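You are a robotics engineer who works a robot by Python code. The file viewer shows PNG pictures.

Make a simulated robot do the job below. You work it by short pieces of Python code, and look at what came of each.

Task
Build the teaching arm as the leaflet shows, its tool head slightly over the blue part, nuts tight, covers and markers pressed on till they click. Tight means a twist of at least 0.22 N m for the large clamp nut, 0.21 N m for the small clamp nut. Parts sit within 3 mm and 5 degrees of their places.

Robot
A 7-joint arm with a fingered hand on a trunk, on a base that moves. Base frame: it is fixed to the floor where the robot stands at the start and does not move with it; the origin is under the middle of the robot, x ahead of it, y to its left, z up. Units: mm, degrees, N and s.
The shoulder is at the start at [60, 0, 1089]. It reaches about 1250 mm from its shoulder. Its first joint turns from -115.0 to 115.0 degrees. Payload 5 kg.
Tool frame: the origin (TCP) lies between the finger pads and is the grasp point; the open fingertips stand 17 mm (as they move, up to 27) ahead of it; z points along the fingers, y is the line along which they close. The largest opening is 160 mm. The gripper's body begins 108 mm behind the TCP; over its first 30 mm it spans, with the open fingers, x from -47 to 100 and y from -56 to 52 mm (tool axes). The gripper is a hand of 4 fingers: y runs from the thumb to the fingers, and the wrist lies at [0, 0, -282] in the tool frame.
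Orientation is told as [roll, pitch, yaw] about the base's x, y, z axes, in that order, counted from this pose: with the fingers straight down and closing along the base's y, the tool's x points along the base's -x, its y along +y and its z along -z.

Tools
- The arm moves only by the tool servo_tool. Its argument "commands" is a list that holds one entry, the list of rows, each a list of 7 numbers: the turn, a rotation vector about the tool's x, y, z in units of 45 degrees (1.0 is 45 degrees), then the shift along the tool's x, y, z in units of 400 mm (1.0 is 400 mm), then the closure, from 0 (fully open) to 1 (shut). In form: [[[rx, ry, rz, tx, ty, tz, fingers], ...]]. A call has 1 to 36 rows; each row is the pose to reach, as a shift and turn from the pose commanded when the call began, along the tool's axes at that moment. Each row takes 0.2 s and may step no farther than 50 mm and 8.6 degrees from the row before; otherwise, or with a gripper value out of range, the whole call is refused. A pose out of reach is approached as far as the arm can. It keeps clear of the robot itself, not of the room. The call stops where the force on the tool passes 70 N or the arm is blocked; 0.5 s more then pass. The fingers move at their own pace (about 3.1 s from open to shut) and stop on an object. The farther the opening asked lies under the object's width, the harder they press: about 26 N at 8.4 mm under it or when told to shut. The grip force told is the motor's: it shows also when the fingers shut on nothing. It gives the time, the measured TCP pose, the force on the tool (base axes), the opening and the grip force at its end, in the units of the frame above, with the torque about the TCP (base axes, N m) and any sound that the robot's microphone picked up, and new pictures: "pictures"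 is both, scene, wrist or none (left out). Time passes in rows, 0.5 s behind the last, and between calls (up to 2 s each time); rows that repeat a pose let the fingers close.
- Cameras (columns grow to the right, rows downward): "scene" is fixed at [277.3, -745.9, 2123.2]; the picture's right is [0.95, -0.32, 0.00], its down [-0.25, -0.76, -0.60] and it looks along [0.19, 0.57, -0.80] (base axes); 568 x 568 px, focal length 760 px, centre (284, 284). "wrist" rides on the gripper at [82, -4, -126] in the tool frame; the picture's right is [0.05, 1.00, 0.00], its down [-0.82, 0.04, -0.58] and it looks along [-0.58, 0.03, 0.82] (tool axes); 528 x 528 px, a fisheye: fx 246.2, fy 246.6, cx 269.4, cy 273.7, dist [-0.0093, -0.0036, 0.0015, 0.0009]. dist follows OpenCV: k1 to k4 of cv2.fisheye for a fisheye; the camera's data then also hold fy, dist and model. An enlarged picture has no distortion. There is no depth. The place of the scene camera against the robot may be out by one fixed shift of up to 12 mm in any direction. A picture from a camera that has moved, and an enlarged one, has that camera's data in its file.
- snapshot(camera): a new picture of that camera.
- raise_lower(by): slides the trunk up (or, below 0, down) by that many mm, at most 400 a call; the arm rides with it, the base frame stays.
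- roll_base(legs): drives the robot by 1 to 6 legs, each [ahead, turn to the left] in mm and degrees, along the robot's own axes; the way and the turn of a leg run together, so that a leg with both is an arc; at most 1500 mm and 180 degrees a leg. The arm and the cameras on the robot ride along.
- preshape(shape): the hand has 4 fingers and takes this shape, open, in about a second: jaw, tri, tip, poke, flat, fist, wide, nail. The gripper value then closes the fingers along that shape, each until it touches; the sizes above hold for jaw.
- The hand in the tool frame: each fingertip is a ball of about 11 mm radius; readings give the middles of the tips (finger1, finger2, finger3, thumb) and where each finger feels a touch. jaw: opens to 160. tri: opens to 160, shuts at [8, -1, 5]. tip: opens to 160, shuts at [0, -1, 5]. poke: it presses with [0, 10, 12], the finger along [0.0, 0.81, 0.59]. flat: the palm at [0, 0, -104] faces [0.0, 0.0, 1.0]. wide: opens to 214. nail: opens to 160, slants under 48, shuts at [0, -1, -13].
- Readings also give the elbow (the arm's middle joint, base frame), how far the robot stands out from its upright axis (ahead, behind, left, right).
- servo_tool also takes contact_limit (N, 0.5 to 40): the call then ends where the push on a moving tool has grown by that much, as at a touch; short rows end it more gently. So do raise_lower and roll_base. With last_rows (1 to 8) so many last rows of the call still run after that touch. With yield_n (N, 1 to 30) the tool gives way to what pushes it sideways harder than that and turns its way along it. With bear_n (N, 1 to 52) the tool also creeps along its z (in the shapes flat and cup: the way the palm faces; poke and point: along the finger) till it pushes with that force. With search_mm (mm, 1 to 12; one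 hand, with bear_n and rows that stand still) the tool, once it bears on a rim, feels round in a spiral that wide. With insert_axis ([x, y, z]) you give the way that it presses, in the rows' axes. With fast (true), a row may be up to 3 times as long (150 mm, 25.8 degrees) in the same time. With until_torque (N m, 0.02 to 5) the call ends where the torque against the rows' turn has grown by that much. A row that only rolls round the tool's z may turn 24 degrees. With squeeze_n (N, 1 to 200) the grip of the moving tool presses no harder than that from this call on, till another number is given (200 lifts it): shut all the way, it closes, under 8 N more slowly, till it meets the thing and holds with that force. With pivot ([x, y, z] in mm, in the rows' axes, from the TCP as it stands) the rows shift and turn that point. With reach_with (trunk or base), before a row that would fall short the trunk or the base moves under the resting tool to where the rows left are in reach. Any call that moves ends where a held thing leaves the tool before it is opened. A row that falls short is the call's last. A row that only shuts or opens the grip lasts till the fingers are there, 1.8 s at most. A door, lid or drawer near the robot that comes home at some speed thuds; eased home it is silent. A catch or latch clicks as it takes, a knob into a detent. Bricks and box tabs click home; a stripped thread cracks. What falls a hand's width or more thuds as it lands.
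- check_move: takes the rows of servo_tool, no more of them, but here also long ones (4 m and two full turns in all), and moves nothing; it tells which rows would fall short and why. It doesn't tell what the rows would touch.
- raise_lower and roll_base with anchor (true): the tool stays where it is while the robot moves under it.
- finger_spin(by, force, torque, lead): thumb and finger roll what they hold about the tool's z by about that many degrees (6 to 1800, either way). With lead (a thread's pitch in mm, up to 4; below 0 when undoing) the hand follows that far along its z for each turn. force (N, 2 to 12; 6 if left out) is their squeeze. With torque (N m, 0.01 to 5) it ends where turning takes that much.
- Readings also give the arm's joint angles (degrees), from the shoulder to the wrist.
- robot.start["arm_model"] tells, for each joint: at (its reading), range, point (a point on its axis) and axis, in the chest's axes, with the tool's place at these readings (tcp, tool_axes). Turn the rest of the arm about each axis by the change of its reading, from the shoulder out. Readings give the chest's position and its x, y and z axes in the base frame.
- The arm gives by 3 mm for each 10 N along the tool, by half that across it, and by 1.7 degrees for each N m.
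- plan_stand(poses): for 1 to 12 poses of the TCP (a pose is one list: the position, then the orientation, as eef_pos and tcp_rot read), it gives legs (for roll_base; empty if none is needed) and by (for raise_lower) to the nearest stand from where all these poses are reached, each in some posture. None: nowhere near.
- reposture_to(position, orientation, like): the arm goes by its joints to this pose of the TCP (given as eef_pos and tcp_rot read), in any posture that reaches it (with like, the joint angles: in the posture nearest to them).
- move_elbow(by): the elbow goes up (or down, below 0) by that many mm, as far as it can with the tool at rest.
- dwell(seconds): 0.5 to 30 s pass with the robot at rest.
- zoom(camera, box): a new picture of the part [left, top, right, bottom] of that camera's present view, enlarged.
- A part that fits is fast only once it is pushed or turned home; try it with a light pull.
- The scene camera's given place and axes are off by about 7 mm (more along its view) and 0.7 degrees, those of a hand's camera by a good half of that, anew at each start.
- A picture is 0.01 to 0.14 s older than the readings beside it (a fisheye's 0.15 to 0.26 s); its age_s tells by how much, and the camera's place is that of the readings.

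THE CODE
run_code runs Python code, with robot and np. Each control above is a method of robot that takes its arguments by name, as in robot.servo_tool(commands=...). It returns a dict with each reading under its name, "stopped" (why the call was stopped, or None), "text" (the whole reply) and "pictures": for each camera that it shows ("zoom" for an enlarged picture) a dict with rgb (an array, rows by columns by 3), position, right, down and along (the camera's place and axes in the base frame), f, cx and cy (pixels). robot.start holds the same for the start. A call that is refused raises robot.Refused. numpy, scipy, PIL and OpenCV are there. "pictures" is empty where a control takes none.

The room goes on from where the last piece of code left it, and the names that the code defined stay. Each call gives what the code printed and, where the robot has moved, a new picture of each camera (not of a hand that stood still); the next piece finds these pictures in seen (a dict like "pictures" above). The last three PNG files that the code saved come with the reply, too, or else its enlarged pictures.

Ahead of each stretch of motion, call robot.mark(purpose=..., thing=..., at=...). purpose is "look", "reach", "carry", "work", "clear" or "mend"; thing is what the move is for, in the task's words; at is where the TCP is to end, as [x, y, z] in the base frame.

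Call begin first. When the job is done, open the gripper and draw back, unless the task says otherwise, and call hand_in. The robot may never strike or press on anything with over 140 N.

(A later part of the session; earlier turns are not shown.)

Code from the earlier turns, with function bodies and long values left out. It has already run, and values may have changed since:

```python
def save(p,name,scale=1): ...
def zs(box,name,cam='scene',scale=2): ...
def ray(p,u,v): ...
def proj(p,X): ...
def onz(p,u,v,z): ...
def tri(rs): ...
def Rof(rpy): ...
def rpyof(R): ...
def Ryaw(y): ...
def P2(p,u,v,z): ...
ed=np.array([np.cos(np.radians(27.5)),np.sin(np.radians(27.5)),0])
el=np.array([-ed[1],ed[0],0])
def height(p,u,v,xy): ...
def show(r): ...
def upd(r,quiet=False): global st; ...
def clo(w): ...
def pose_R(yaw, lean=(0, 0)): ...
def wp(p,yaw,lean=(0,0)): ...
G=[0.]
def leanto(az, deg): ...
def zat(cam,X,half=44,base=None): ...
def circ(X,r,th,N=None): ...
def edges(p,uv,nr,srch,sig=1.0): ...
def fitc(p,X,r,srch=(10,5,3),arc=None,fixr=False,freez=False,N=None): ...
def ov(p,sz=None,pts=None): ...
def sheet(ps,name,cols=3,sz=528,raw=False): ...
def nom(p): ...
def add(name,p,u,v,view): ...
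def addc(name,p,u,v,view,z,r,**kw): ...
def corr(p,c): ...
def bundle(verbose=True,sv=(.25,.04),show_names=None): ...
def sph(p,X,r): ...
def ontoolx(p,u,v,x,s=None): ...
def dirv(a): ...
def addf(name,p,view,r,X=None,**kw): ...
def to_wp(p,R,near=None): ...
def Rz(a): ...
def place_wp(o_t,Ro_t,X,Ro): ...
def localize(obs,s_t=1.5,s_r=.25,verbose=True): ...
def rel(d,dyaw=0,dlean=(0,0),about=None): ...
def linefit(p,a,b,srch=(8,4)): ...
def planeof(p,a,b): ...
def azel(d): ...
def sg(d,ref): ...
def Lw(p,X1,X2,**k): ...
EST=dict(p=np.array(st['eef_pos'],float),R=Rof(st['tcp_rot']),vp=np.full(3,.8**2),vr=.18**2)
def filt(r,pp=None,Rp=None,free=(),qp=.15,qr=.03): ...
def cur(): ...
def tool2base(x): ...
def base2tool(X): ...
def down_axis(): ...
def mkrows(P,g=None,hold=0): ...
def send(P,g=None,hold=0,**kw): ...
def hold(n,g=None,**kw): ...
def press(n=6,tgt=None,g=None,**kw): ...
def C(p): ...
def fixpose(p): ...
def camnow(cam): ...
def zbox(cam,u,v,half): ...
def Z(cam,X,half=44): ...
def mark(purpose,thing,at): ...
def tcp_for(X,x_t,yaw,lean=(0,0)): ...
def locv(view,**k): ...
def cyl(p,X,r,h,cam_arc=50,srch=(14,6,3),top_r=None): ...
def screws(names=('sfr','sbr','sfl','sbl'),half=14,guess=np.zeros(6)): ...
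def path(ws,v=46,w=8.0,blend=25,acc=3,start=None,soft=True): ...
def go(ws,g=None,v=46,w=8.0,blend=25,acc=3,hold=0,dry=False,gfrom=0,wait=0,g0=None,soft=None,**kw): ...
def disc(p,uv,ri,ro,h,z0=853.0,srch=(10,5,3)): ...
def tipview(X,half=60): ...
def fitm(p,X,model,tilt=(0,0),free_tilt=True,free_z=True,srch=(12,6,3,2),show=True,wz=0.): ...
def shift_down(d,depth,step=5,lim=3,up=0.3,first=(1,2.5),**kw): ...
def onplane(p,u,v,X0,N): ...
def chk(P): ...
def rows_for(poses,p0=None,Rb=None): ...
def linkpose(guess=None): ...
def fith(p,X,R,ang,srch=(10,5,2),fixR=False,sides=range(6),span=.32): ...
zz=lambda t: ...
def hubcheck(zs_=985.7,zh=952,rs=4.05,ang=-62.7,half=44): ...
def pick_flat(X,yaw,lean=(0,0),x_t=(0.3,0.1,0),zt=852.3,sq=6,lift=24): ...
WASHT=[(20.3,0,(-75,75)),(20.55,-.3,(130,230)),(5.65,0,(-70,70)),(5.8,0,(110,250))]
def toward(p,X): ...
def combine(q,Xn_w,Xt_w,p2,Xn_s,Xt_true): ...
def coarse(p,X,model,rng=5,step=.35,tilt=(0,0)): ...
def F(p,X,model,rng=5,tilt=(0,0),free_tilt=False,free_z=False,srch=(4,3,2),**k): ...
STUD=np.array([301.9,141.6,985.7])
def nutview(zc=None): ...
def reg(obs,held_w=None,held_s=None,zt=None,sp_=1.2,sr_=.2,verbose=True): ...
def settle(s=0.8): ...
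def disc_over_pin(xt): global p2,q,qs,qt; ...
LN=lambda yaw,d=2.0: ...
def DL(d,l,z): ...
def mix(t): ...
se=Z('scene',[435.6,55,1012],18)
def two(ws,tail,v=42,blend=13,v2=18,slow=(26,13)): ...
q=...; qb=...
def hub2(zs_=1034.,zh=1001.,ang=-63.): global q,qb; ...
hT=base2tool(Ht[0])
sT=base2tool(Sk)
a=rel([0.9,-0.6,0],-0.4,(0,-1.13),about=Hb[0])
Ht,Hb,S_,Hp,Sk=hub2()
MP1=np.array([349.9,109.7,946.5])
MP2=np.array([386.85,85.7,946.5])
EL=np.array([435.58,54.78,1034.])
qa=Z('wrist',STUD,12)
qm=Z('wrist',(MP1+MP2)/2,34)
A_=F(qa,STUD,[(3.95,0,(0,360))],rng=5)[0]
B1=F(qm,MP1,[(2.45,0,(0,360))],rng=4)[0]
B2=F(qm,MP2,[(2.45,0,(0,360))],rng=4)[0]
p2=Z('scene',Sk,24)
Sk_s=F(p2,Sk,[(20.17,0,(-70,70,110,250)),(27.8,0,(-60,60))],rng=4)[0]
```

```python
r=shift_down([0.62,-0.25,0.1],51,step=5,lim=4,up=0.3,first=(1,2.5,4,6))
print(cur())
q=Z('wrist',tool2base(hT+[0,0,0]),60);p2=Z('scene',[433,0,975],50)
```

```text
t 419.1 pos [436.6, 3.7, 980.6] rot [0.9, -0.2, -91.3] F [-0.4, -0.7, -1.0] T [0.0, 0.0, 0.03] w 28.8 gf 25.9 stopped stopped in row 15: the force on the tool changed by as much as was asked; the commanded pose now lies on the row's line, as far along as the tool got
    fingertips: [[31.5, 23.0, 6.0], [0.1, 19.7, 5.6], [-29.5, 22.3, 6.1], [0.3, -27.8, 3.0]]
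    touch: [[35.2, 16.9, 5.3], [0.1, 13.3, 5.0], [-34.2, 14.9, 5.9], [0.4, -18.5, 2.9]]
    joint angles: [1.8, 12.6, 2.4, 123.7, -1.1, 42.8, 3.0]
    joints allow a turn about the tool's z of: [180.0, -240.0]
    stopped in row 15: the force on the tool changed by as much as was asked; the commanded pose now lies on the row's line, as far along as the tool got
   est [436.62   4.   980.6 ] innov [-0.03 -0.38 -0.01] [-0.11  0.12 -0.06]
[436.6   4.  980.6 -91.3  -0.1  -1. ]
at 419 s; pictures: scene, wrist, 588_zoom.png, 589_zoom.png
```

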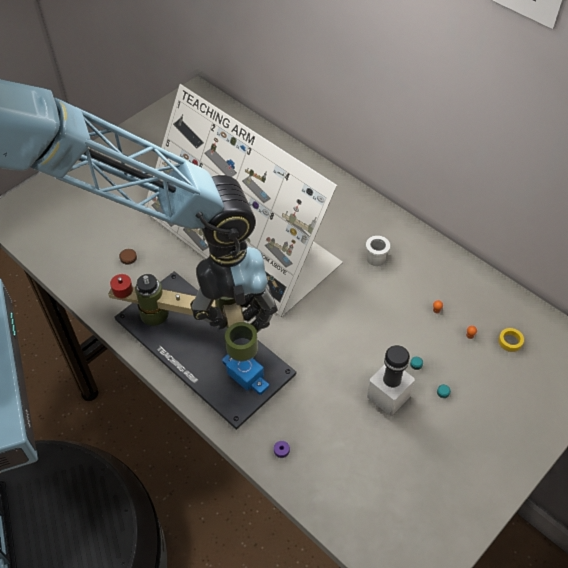

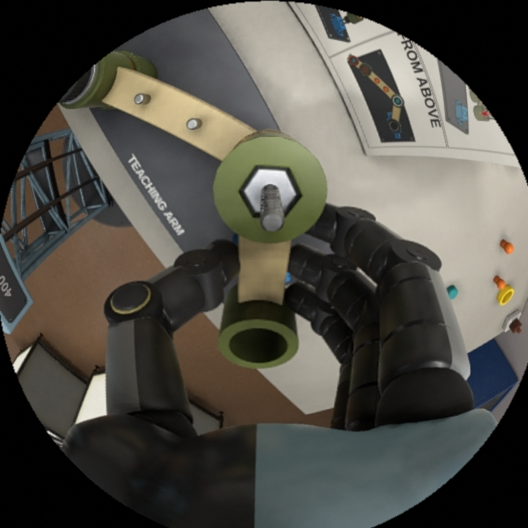

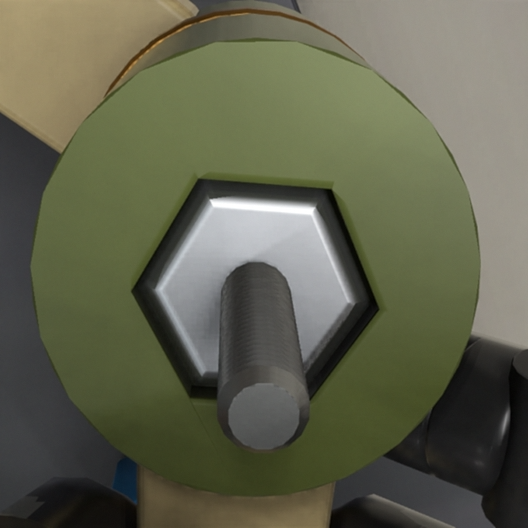

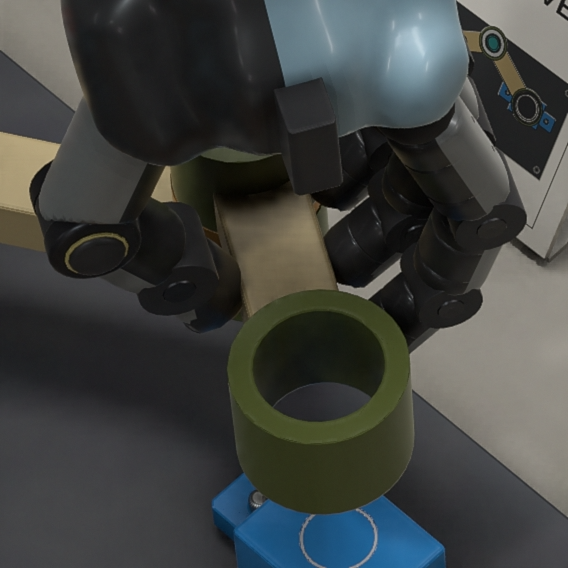

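```python
c=cur()
mark('clear','short link',c+[0,0,85,0,0,0])
r=hold(1,clo(60))
r=go([c+[0,0,45,0,0,0],wp([c[0]-4,c[1]+4,1068],-88)],v=36,acc=2,blend=8,soft=False)
r=robot.preshape(shape='nail');upd(r,True);G[0]=0
W1=np.array([579,596.7,857.7])
e=tcp_for([W1[0],W1[1],885],(0.3,0,0),5)
ws=[wp(DL(440,-110,1140),-72),wp(DL(560,10,1158),-47),wp(DL(760,245,1155),-2),wp(DL(782,268,1090),5),e+[0,0,60,0,0,0],e]
P=go(ws,g=clo(44),blend=18,dry=True);print(np.round(np.c_[P[:,:3]@ed,P[:,:3]@el,P[:,2:]],0))
sk=Z('scene',[431,-50,985],30)
SK=F(sk,[430.6,-49.8,1000.5],[(20.17,0,(-70,70,110,250)),(27.8,0,(-60,60))],rng=4)[0]
```

```text
t 420.6 pos [436.6, 3.7, 980.9] rot [0.9, -0.3, -91.3] F [-0.3, 0.6, -0.5] T [-0.04, 0.03, -0.03] w 60.3 gf 0.0 stopped None
    mean force: [-0.25, 0.12, 0.36]
    fingertips: [[29.8, 40.2, 5.4], [-0.1, 40.9, 5.5], [-29.1, 39.2, 5.5], [-0.2, -43.2, 3.1]]
    joint angles: [1.8, 12.6, 2.3, 123.8, -1.2, 42.7, 3.1]
    joints allow a turn about the tool's z of: [180.0, -240.0]
t 421.8 pos [431.2, 4.5, 1066.2] rot [0.3, 0.2, -88.3] F [-0.5, 0.2, 0.5] T [-0.03, -0.01, -0.02] w 60.6 gf 0.1 stopped None
    fingertips: [[29.8, 40.2, 5.4], [-0.1, 40.9, 5.5], [-29.1, 39.2, 5.5], [-0.2, -43.2, 3.1]]
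    joint angles: [2.4, 6.3, 2.8, 119.2, 0.0, 54.3, -1.1]
    joints allow a turn about the tool's z of: [170.0, -170.0]
   est [ 432.3     7.21 1067.07] innov [-1.42 -3.5  -1.8 ] [ 0.21 -0.29 -0.3 ]
24 every row is in reach
[[ 393. -183. 1076.  -86.    0.   -0.]
 [ 406. -162. 1094.  -82.    0.   -0.]
 [ 426. -132. 1121.  -76.    0.   -0.]
 [ 451.  -99. 1141.  -70.    0.   -0.]
 [ 483.  -67. 1146.  -63.    0.   -0.]
 [ 515.  -35. 1151.  -56.    0.    0.]
 [ 546.   -3. 1156.  -50.    0.    0.]
 [ 577.   30. 1158.  -43.    0.    0.]
 [ 607.   65. 1157.  -37.    0.    0.]
 [ 636.   99. 1157.  -30.    0.    0.]
 [ 665.  134. 1156.  -23.    0.    0.]
 [ 695.  169. 1156.  -17.    0.    0.]
 [ 724.  203. 1156.  -10.    0.    0.]
 [ 754.  237. 1152.   -3.    0.    0.]
 [ 773.  258. 1117.    2.    0.    0.]
 [ 782.  267. 1074.    5.    0.    0.]
 [ 785.  265. 1029.    5.    0.    0.]
 [ 787.  263.  983.    5.    0.    0.]
 [ 789.  262.  938.    5.    0.    0.]
 [ 789.  262.  908.    5.    0.    0.]
 [ 789.  262.  893.    5.    0.    0.]
 [ 789.  262.  887.    5.    0.    0.]
 [ 789.  262.  885.    5.    0.    0.]
 [ 789.  262.  885.    5.    0.    0.]]
  fit [ 430.46  -49.36 1000.5 ] tilt [0. 0.] q 1.0 tool [-56.52  -3.82  66.53]
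at 423 s; pictures: scene, wrist, 595_zoom.png
```

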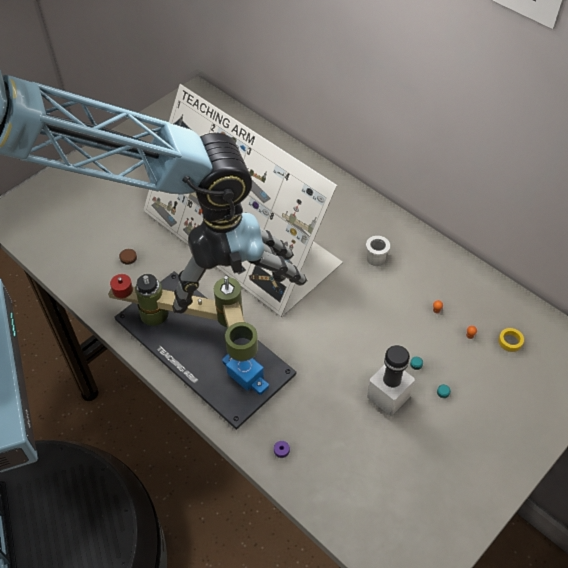

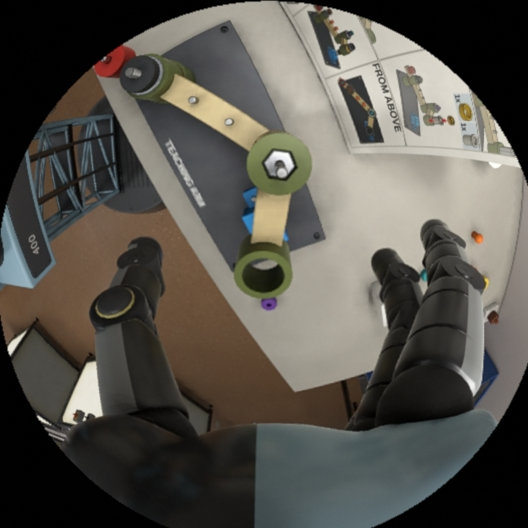

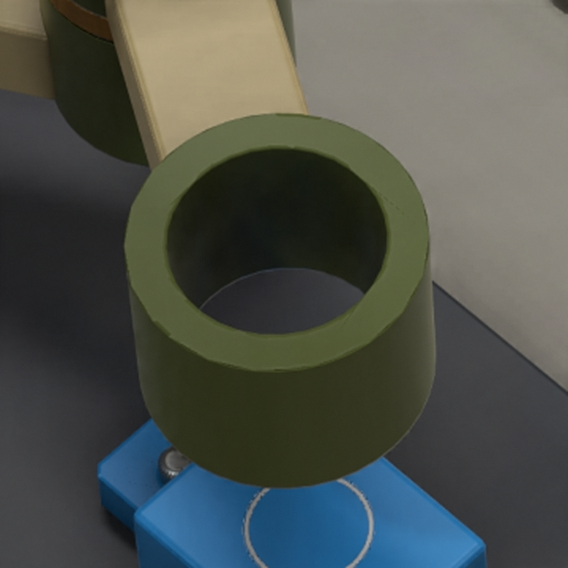

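```python
mark('reach','washer',[W1[0],W1[1],849])
r=send(P,clo(44));settle(.6)
q=Z('wrist',W1,40)
Xw,_,_=F(q,W1,WASHT,rng=5)
print(fitc(q,Xw,20.5),fitc(q,Xw,5.6,srch=(4,2)))
sheet([q],'z1.png',1)
```

```text
t 427.7 pos [577.2, 596.8, 885.4] rot [0.1, -0.1, 5.0] F [-0.7, -0.5, 0.3] T [0.03, 0.01, -0.03] w 41.9 gf 0.1 stopped None
    fingertips: [[29.4, 122.8, -12.8], [0.2, 32.3, -11.8], [-29.6, 124.6, -14.2], [0.5, -35.2, -13.6]]
    joint angles: [-32.2, 59.0, 22.6, 57.6, -20.9, 66.8, -41.9]
    joints allow a turn about the tool's z of: [240.0, -140.0]
   est [577.9  596.78 885.28] innov [-2.1   0.07  0.4 ] [ 0.11 -0.09  0.  ]
   est [577.53 596.83 885.33] innov [-0.9   0.12  0.12] [0.05 0.05 0.  ]
  fit [576.9  591.34 857.7 ] tilt [0. 0.] q 0.49 tool [ 1.12 -5.44 27.62]
(array([576.8, 590.9, 857.7]), np.float64(20.84358631315315), np.float64(0.8916666666666667)) (array([576.9, 590.9, 857.7]), np.float64(5.351315164676083), np.float64(1.0))
at 428 s; pictures: scene, wrist, z1.png
```

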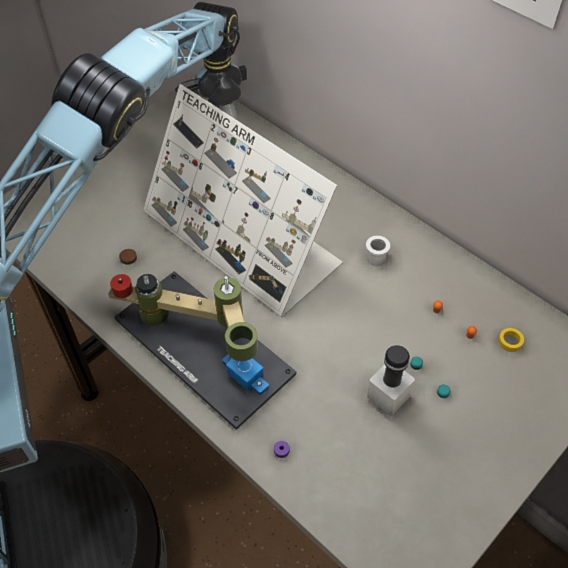

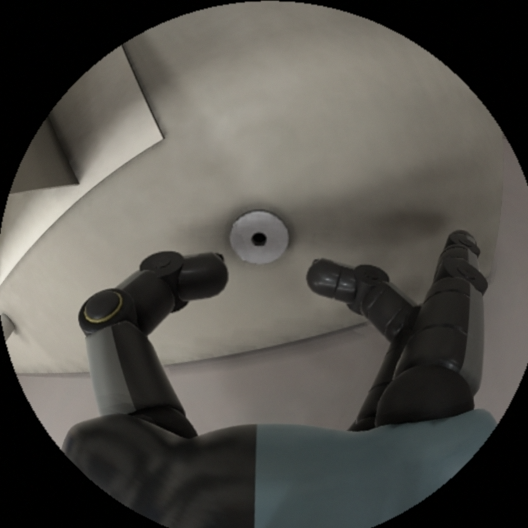

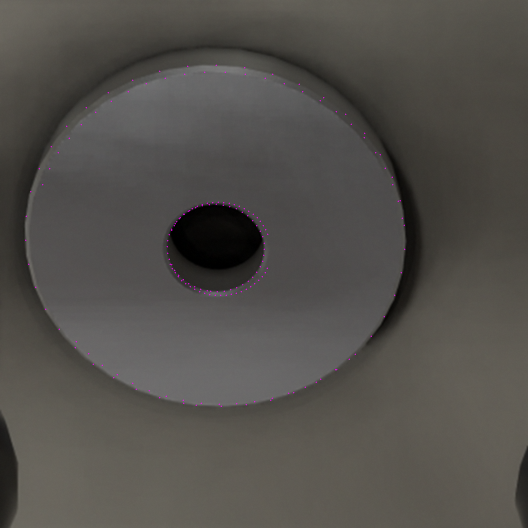

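```python
Xw=np.array([576.8,590.9,857.7])
e=tcp_for([Xw[0],Xw[1],872],(0.3,-0.3,0),5)
r=send(np.vstack([path([e],v=6,acc=1,soft=False),[e-[0,0,z,0,0,0] for z in (4,8,12,16,19,22,25,27)]]),contact_limit=3)
p0=EST['p'].copy();R0_=EST['R'].copy()
if r['stopped']:
    r=send([cur()]*2,[G[0],1],bear_n=3,squeeze_n=6)
    EST.update(p=p0-[0,0,.9],R=R0_)
    c=cur();mark('carry','washer',[435.6,54.8,1003])
    r=send([c+[0,0,z,0,0,0] for z in (2,5,9,15,22,24,24)])
q=Z('wrist',tool2base([0,0,-5]),50)
WASH2=[(20.6,0,(-75,75)),(20.85,-.3,(130,230)),(5.35,0,(-70,70)),(5.5,0,(110,250))]
Xd,tl,_=F(q,tool2base([.8,0,-6.5]),WASH2,rng=3,free_z=True,free_tilt=True)
sheet([q],'z1.png',1)
```

```text
t 431.2 pos [578.3, 593.3, 849.4] rot [0.2, 0.0, 5.0] F [-0.2, -1.1, 0.7] T [0.05, -0.02, -0.03] w 42.6 gf 0.1 stopped stopped in row 11: the force on the tool changed by as much as was asked; the commanded pose now lies on the row's line, as far along as the tool got
    fingertips: [[29.4, 122.8, -12.8], [0.2, 32.3, -11.8], [-29.6, 124.6, -14.2], [0.5, -35.2, -13.6]]
    touch: [-, [-0.1, 26.8, -0.4], -, -]
    joint angles: [-31.9, 60.6, 22.0, 59.2, -21.3, 63.5, -41.7]
    joints allow a turn about the tool's z of: [240.0, -140.0]
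    stopped in row 11: the force on the tool changed by as much as was asked; the commanded pose now lies on the row's line, as far along as the tool got
   est [577.46 591.87 849.4 ] innov [ 1.23  2.07 -0.  ] [0.2  0.02 0.  ]
t 432.7 pos [576.5, 596.1, 851.4] rot [1.0, -0.1, 5.0] F [-0.4, 3.1, 4.2] T [0.54, 0.07, 0.0] w 33.5 gf 6.1 stopped None
    mean force: [-0.02, 1.11, 2.36]
    fingertips: [[29.9, 114.7, -7.1], [-0.8, 27.0, -12.5], [-29.7, 114.6, -7.0], [1.1, -29.7, -14.1]]
    touch: [[29.3, 115.1, 1.9], [-2.6, 19.7, -3.9], [-29.8, 113.2, 2.2], [5.1, -20.7, -3.3]]
    joint angles: [-31.6, 60.4, 22.3, 59.7, -21.0, 62.8, -41.9]
    joints allow a turn about the tool's z of: [240.0, -140.0]
   !! far from the commanded pose
   est [576.5 596.1 851.4] innov [-0.96  4.23  2.  ] [ 0.95 -0.02  0.  ]
t 434.4 pos [577.9, 591.7, 871.4] rot [0.1, 0.0, 5.1] F [0.6, -0.1, 0.1] T [0.01, -0.03, 0.01] w 32.7 gf 6.6 stopped None
    fingertips: [[29.9, 108.1, -1.9], [-0.9, 27.1, -12.1], [-30.2, 93.9, 3.5], [-0.7, -29.0, -14.1]]
    touch: [-, [-3.5, 20.2, -1.8], -, [4.7, -19.7, -3.2]]
    joint angles: [-31.8, 59.2, 22.2, 59.1, -20.9, 65.1, -41.9]
    joints allow a turn about the tool's z of: [240.0, -140.0]
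   est [577.68 591.79 871.94] innov [ 0.44 -0.17 -1.1 ] [0.05 0.   0.1 ]
  fit [578.61 592.65 877.37] tilt [-1.97 -2.53] q 0.83 tool [-0.99  0.79 -5.43]
at 434 s; pictures: scene, wrist, z1.png
```

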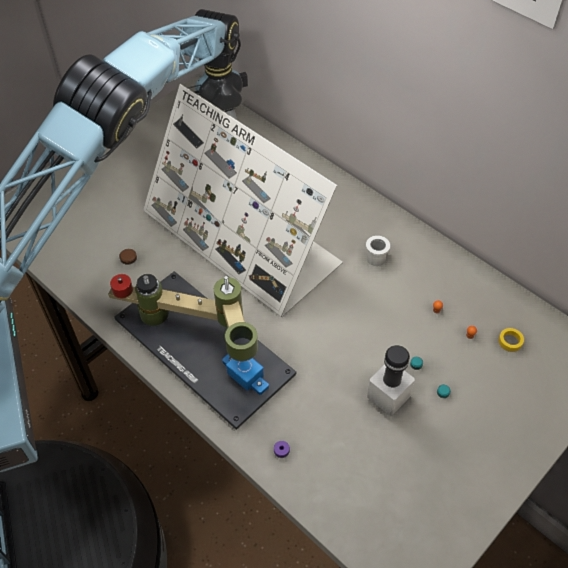

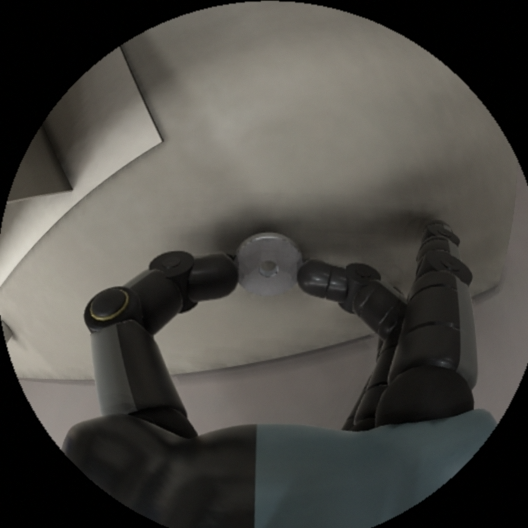

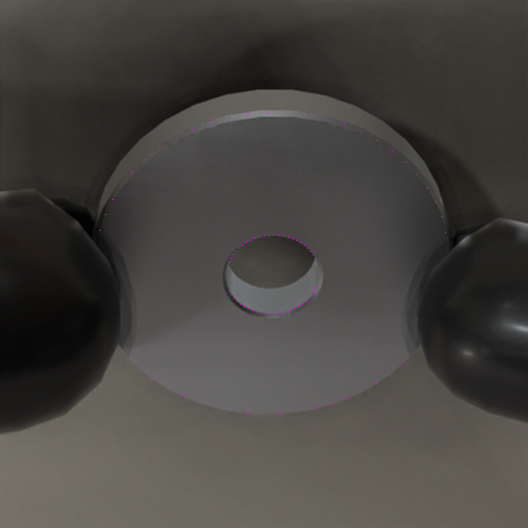

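```python
r=robot.dwell(seconds=1.5);show(r)
q=Z('wrist',tool2base([0,0,-5]),50)
Xd2,tl2,_=F(q,Xd,WASH2,rng=2,free_z=True,free_tilt=True)
c=cur();xt=base2tool(Xd2)
yE=-110
e=tcp_for([EL[0],EL[1],1034+8+5.4],xt,yE)
ws=[wp(DL(725,308,885),-14),wp(DL(640,322,895),-44),wp(DL(470,318,935),-55),wp(DL(400,200,1010),-68),wp(DL(400,-50,1072),-100),e+[-2,6,24,1,0,0],e]
P=path(ws,v=38,blend=16,acc=6,soft=True)
print(np.round(np.c_[P[:,:3]@ed,P[:,:3]@el,P[:,2:]],0),len(P));chk(P)
```

```text
t 435.9 pos [578.0, 591.9, 871.2] rot [0.1, 0.0, 5.1] F [0.1, 0.0, -0.6] T [0.01, 0.05, 0.01] w 32.7 gf 5.9 stopped None
    mean force: [-0.18, -0.11, -0.25]
    fingertips: [[29.9, 108.1, -1.9], [-0.9, 27.1, -12.1], [-30.2, 93.9, 3.5], [-0.7, -29.0, -14.1]]
    touch: [-, [-5.1, 19.7, -1.9], -, [5.6, -19.7, -2.6]]
    joint angles: [-31.8, 59.2, 22.2, 59.1, -20.9, 65.1, -41.9]
  fit [578.72 592.68 877.25] tilt [-2.05 -2.37] q 0.79 tool [-1.11  0.8  -5.31]
[[ 782.  262.  873.    4.    0.    0.]
 [ 773.  268.  875.    1.    0.    0.]
 [ 761.  279.  877.   -3.    0.    0.]
 [ 744.  292.  881.   -8.    0.    0.]
 [ 724.  306.  885.  -14.    0.    0.]
 [ 702.  312.  888.  -22.    0.    0.]
 [ 680.  315.  890.  -30.    0.    0.]
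 [ 657.  319.  893.  -38.    0.    0.]
 [ 626.  321.  898.  -45.    0.    0.]
 [ 590.  321.  907.  -47.    0.    0.]
 [ 554.  320.  915.  -50.    0.    0.]
 [ 518.  319.  924.  -52.    0.    0.]
 [ 482.  317.  933.  -54.    0.    0.]
 [ 457.  296.  949.  -57.    0.    0.]
 [ 440.  268.  967.  -61.    0.    0.]
 [ 424.  240.  985.  -64.    0.    0.]
 [ 408.  212. 1002.  -67.    0.    0.]
 [ 400.  178. 1015.  -71.    0.    0.]
 [ 400.  142. 1024.  -75.    0.    0.]
 [ 400.  106. 1033.  -80.    0.    0.]
 [ 400.   70. 1042.  -85.    0.    0.]
 [ 400.   34. 1051.  -89.    0.    0.]
 [ 400.   -2. 1060.  -94.    0.    0.]
 [ 400.  -38. 1068.  -98.    0.    0.]
 [ 403.  -74. 1070. -102.    0.    0.]
 [ 408. -111. 1068. -106.    0.    0.]
 [ 412. -139. 1061. -109.    0.    0.]
 [ 412. -148. 1049. -110.    0.    0.]
 [ 412. -151. 1044. -110.    0.    0.]
 [ 412. -151. 1042. -110.    0.    0.]
 [ 412. -151. 1042. -110.    0.    0.]] 31
31 every row is in reach
at 436 s; pictures: scene, wrist, 607_zoom.png
```

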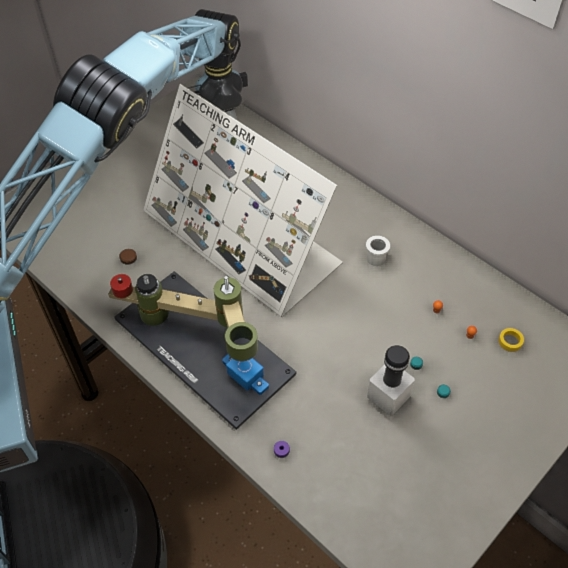

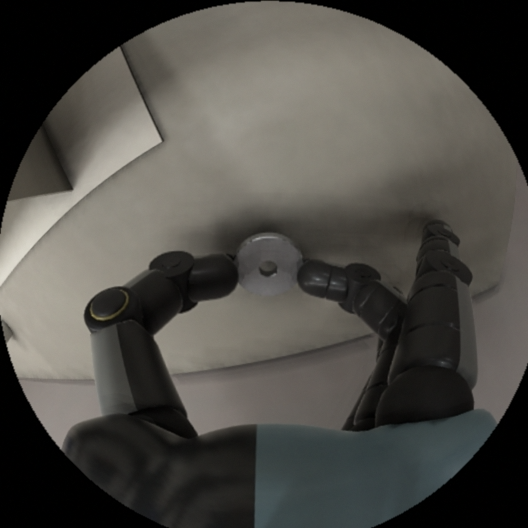

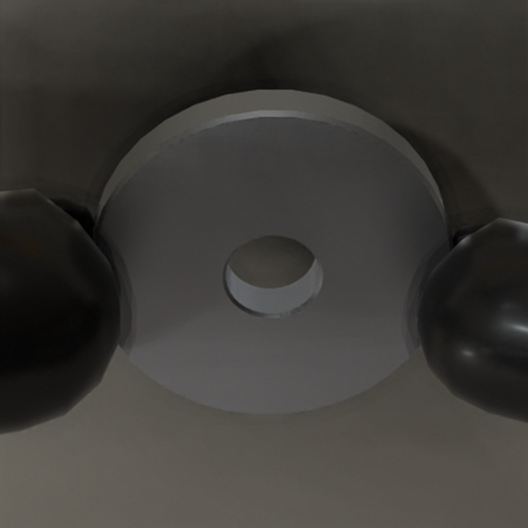

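```python
ws[0][2]=892;ws[1][2]=900
P=path(ws,v=38,blend=16,acc=6,soft=True)
r=send(P)
if not r['stopped']:
    settle(.9)
    q=Z('wrist',tool2base([0,0,-5]),52);p2=Z('scene',[435.6,55,1035],22)
    Xd_w,tl,_=F(q,tool2base(xt),WASH2,rng=2,free_z=True,free_tilt=True)
    Xd_s,_,_=F(p2,Xd_w,[(20.6,0,(-50,50)),(20.85,-.3,(140,220)),(5.35,0,(-70,70)),(5.5,0,(110,250))],rng=5)
    qh=Z('wrist',[435.6,54.8,1000.5],40)
    sheet([q,p2,qh],'z1.png',3,sz=600)
```

```text
t 442.3 pos [434.8, 57.2, 1041.5] rot [-0.1, 0.1, -110.1] F [-0.5, 0.5, -0.6] T [0.01, 0.0, 0.01] w 32.1 gf 6.0 stopped None
    fingertips: [[29.9, 108.1, -1.9], [0.1, 25.8, -12.5], [-30.5, 93.7, 5.2], [-0.7, -29.0, -14.1]]
    touch: [-, [-4.6, 20.4, -2.2], -, [4.8, -19.5, -3.3]]
    joint angles: [-16.0, 8.8, -10.7, 119.6, 2.1, 51.7, 24.5]
    joints allow a turn about the tool's z of: [150.0, -200.0]
   est [ 434.89   56.97 1041.63] innov [-0.41  1.1  -0.59] [ 0.13  0.06 -0.1 ]
   est [ 434.85   57.12 1041.61] innov [-0.09  0.33 -0.03] [ 0.07  0.03 -0.05]
  fit [ 435.56   56.   1047.13] tilt [-3.02  2.6 ] q 0.69 tool [-0.8   1.05 -5.52]
  fit [ 435.32   57.66 1047.13] tilt [0. 0.] q 0.65 tool [ 0.68  0.25 -5.52]
at 443 s; pictures: scene, wrist, z1.png
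```

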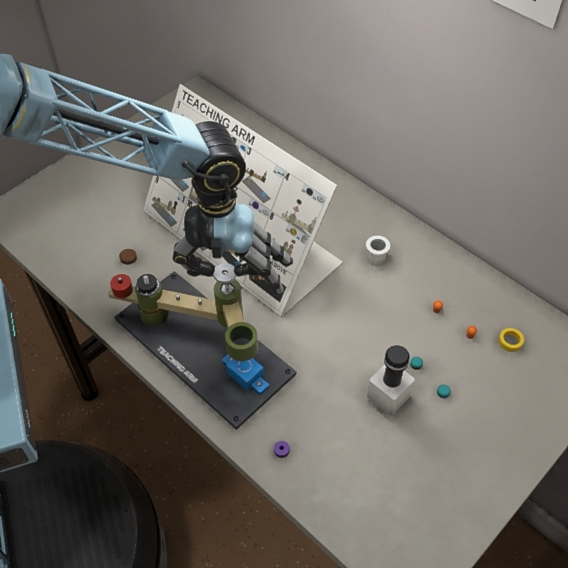

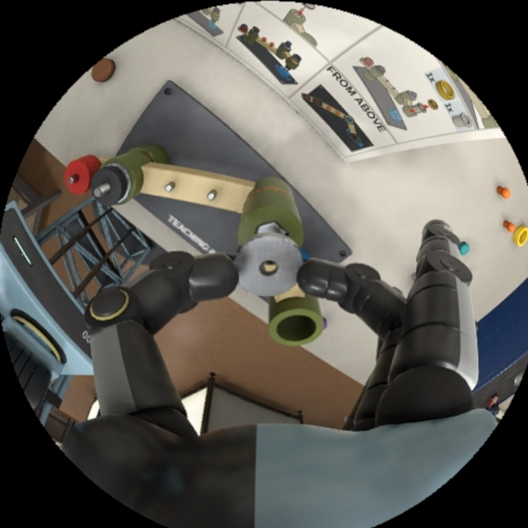

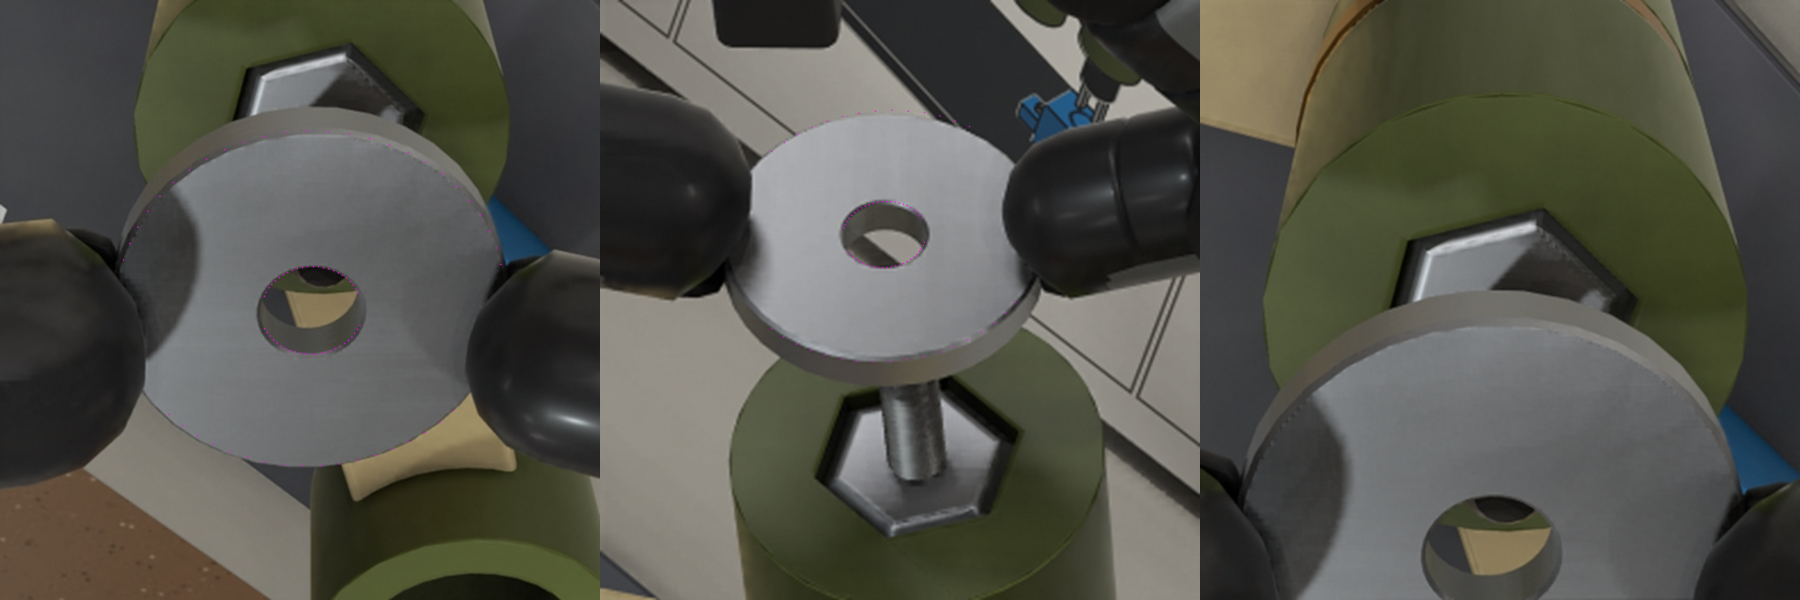

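```python
Xd_s,tls,_=F(p2,Xd_s,[(20.6,0,(-50,50)),(20.85,-.3,(140,220)),(5.35,0,(-70,70)),(5.5,0,(110,250))],rng=2,free_tilt=True)
Hw=F(qh,[435.6,54.8,1000.5],[(24.8,0,(-100,100))],rng=4)[0]
sh=Z('scene',[435.6,54.8,998],22);Hs=F(sh,[435.6,54.8,1000.5],[(24.8,0,(-130,-60,60,130))],rng=3)[0]
qk=Z('wrist',SK,36);Kw=F(qk,SK,[(20.17,0,(-70,70,110,250)),(27.8,0,(100,260))],rng=4)[0]
qm=Z('wrist',(MP1+MP2)/2,34);B1=F(qm,MP1,[(2.45,0,(0,360))],rng=4)[0];B2=F(qm,MP2,[(2.45,0,(0,360))],rng=4)[0]
x=reg([(qh,Hw,Hs,.25),(qk,Kw,SK,.4),(qm,B1,MP1,.4),(qm,B2,MP2,.4)],(q,Xd_w),(p2,Xd_s),zt=1.5)
sheet([p2,qh,sh,qk],'z1.png',2)
```

```text
fit [ 434.99   57.55 1047.13] tilt [-1.05  2.21] q 0.85 tool [ 0.47 -0.02 -5.52]
  fit [ 436.32   53.51 1000.5 ] tilt [0. 0.] q 0.66 tool [-2.93  2.67 41.11]
  fit [ 436.2    56.65 1000.5 ] tilt [0. 0.] q 0.9 tool [-0.02  1.48 41.11]
  fit [ 430.39  -53.42 1000.5 ] tilt [0. 0.] q 0.72 tool [-105.4    33.79   40.95]
  fit [349.84 109.9  946.5 ] tilt [0. 0.] q 0.95 tool [ 20.3  -97.85  95.25]
  fit [386.97  85.85 946.5 ] tilt [0. 0.] q 0.96 tool [ 10.45 -54.72  95.19]
  pose corr [-0.78  1.   -3.34 -0.29  0.14  0.37] held [ 435.22   58.42 1045.91] +- [0.17 0.22 0.3 ] chi2 34.8
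  res [2.8 0.7 1.5 2.7 0.2 0.3]
at 443 s; pictures: z1.png
```

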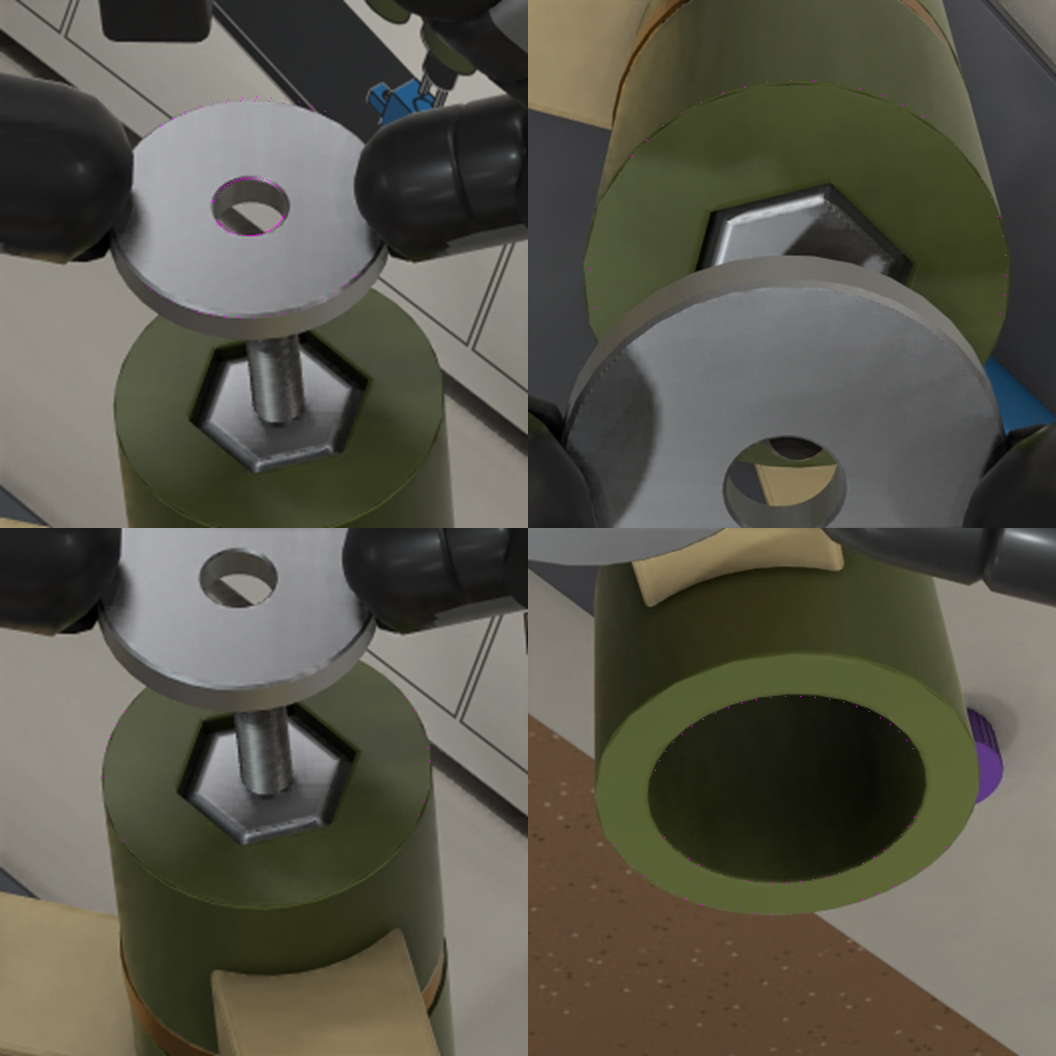

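```python
g1=Z('scene',[435.6,54.8,958],22)
g2=Z('wrist',[444,78,956],26)
def circs(p,zs,r=24.85,xy=(435.55,54.7)):
    for z in zs:
        az=np.arctan2(*(p['position']-np.array([*xy,z]))[[1,0]]);th=az+np.linspace(-1.5,1.5,60)
        p.setdefault('_ov',[]).append((proj(p,circ(np.array([*xy,z]),r,th)),None))
sheet([g1,g2],'z1.png',2,sz=800,raw=True)
circs(g1,[911.5,951.5,958.9,1000.5]);circs(g2,[951.5,958.9,1000.5])
sheet([g1,g2],'z2.png',2,sz=800)
```

```text
at 443 s; pictures: z1.png, z2.png
```

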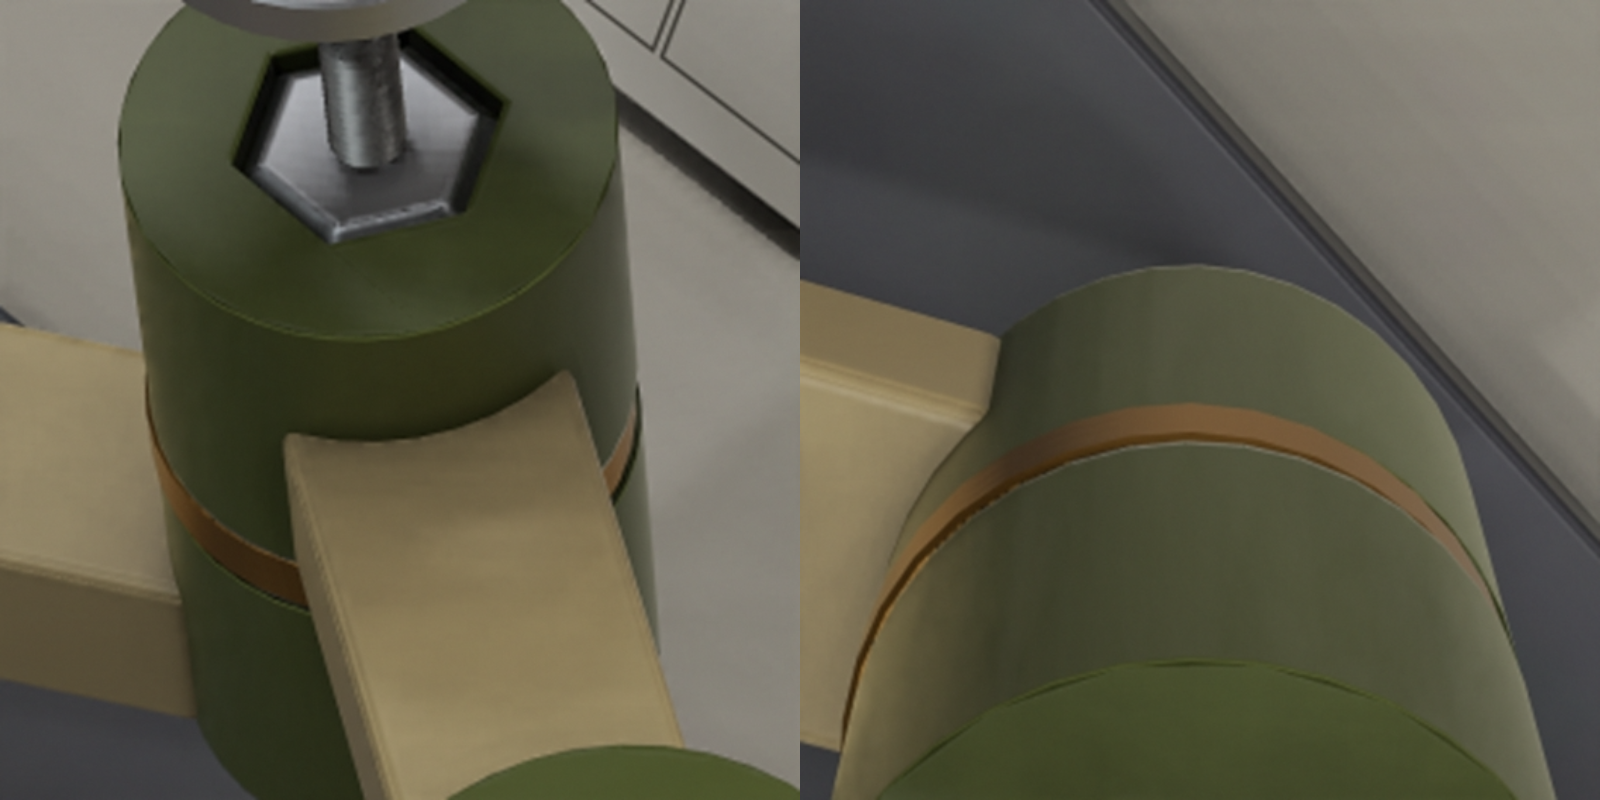

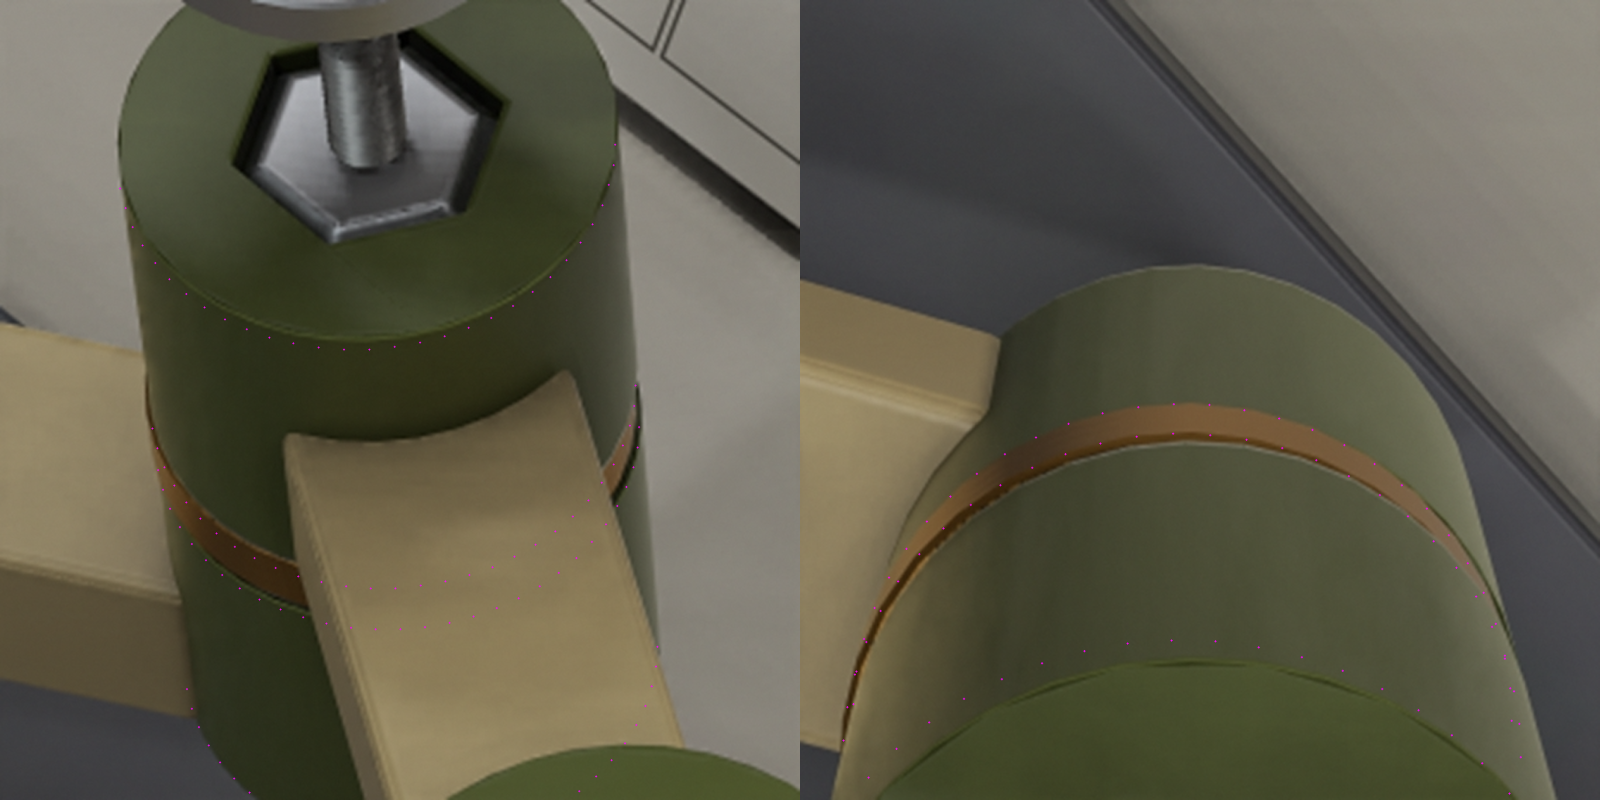

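```python
se2=Z('scene',[435.6,55,1012],18)
for p in (se,se2):
    p['_ov']=[]
    h=fith(p,[435.5,54.7,1001],11.2,-63,srch=(6,3,2),sides=[0,1,3,4,5],span=.3)
    az=-101;print(fitc(p,[435.5,54.7,1001],4.0,arc=(az-70,az+70),srch=(6,3,2),fixr=True))
sheet([se,se2],'z1.png',2,sz=700)
```

```text
hex [435.52  54.52  10.8  -63.19] z 1001 q 0.93
(array([ 435.6,   55.1, 1001. ]), 4.0, np.float64(0.9375))
  hex [435.47  54.58  11.41 -62.63] z 1001 q 1.0
(array([ 435.8,   55.7, 1001. ]), 4.0, np.float64(0.8333333333333334))
at 443 s; pictures: z1.png
```

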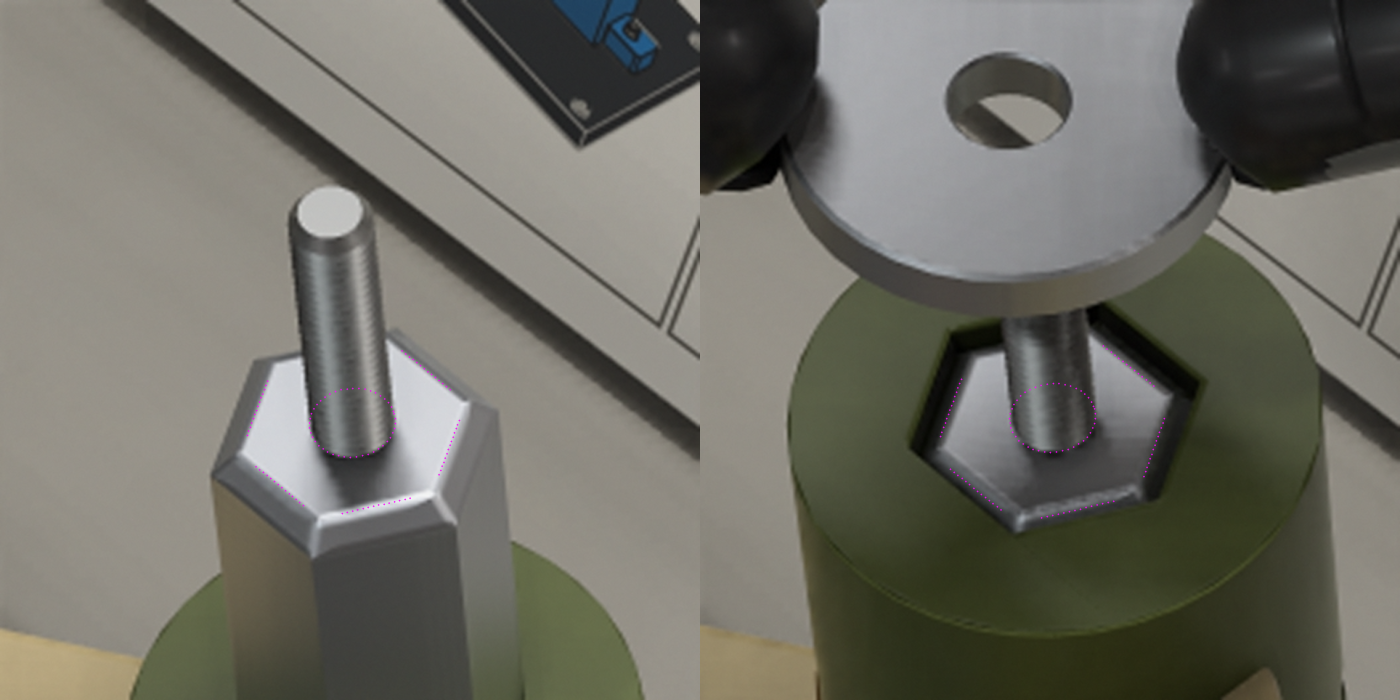

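```python
EL=np.array([435.75,55.3,1034.]);HT=np.array([435.9,55.3,1002.3])
o_,d_=toward(sk,SK);SK=o_+d_*(1001.6-o_[2])/d_[2];print(SK)
sm=Z('scene',[368,97,946],16);print(fitc(sm,MP1,2.4,srch=(6,3,2)),fitc(sm,MP2,2.4,srch=(6,3,2)))
qs=Z('wrist',[435.75,55.3,1034],14)
sheet([qs],'z1.png',1)
x=reg([(qh,Hw,HT,.25),(qk,Kw,SK,.6),(qm,B1,MP1+[.1,.15,0],.5),(qm,B2,MP2+[.15,.3,0],.5)],(q,Xd_w),(p2,Xd_s),zt=1.5)
```

```text
[ 430.3  -50.1 1001.6]
(array([350.4, 110.3, 946.5]), np.float64(2.5816187429041593), np.float64(0.95)) (array([387.2,  86.4, 946.5]), np.float64(2.5086604763098195), np.float64(1.0))
  pose corr [-0.86  0.27 -1.32 -0.06 -0.1   0.08] held [ 435.    57.3 1047.4] +- [0.17 0.22 0.31] chi2 5.1
  res [0.4 0.6 0.6 0.8 0.2 0.3]
at 443 s; pictures: z1.png
```

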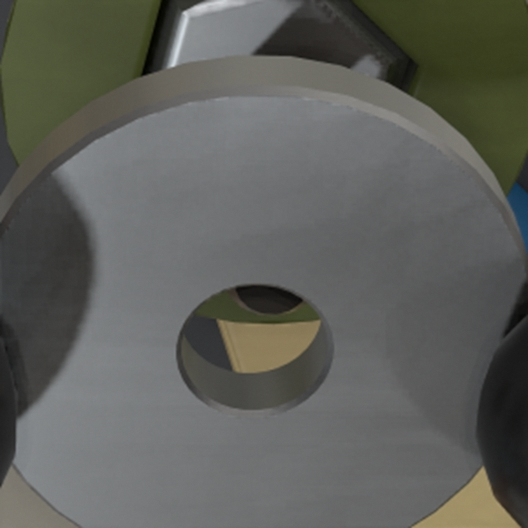

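```python
a=rel([0.75,-2.0,0.3],0,(2.0,-2.4),about=Xd_w)
r=send([a,a]+[a-[0,0,z,0,0,0] for z in (2,5,8,11,15,20,25,30,35,38,41,43)],contact_limit=2.5)
print(cur())
q=Z('wrist',tool2base([0,0,-8]),56);p2=Z('scene',[435.6,55,1012],24)
```

```text
t 446.8 pos [437.6, 54.0, 1002.3] rot [1.8, 2.7, -110.0] F [-1.0, 0.4, -0.2] T [0.01, -0.03, 0.03] w 32.2 gf 6.0 stopped stopped in row 14: the force on the tool changed by as much as was asked; the commanded pose now lies on the row's line, as far along as the tool got
    fingertips: [[29.9, 108.1, -1.9], [0.1, 25.8, -12.5], [-30.5, 93.7, 5.2], [-0.7, -29.0, -14.1]]
    touch: [-, [-4.2, 20.6, -3.2], -, [4.5, -20.3, -3.0]]
    joint angles: [-14.5, 10.5, -10.5, 123.6, 5.1, 43.5, 20.9]
    joints allow a turn about the tool's z of: [160.0, -200.0]
    stopped in row 14: the force on the tool changed by as much as was asked; the commanded pose now lies on the row's line, as far along as the tool got
   est [ 436.42   54.87 1002.3 ] innov [ 1.77 -1.31 -0.  ] [-0.17 -0.26  0.01]
[ 436.4   54.9 1002.3 -110.1    2.    -2.4]
at 447 s; pictures: scene, wrist, 625_zoom.png, 626_zoom.png
```

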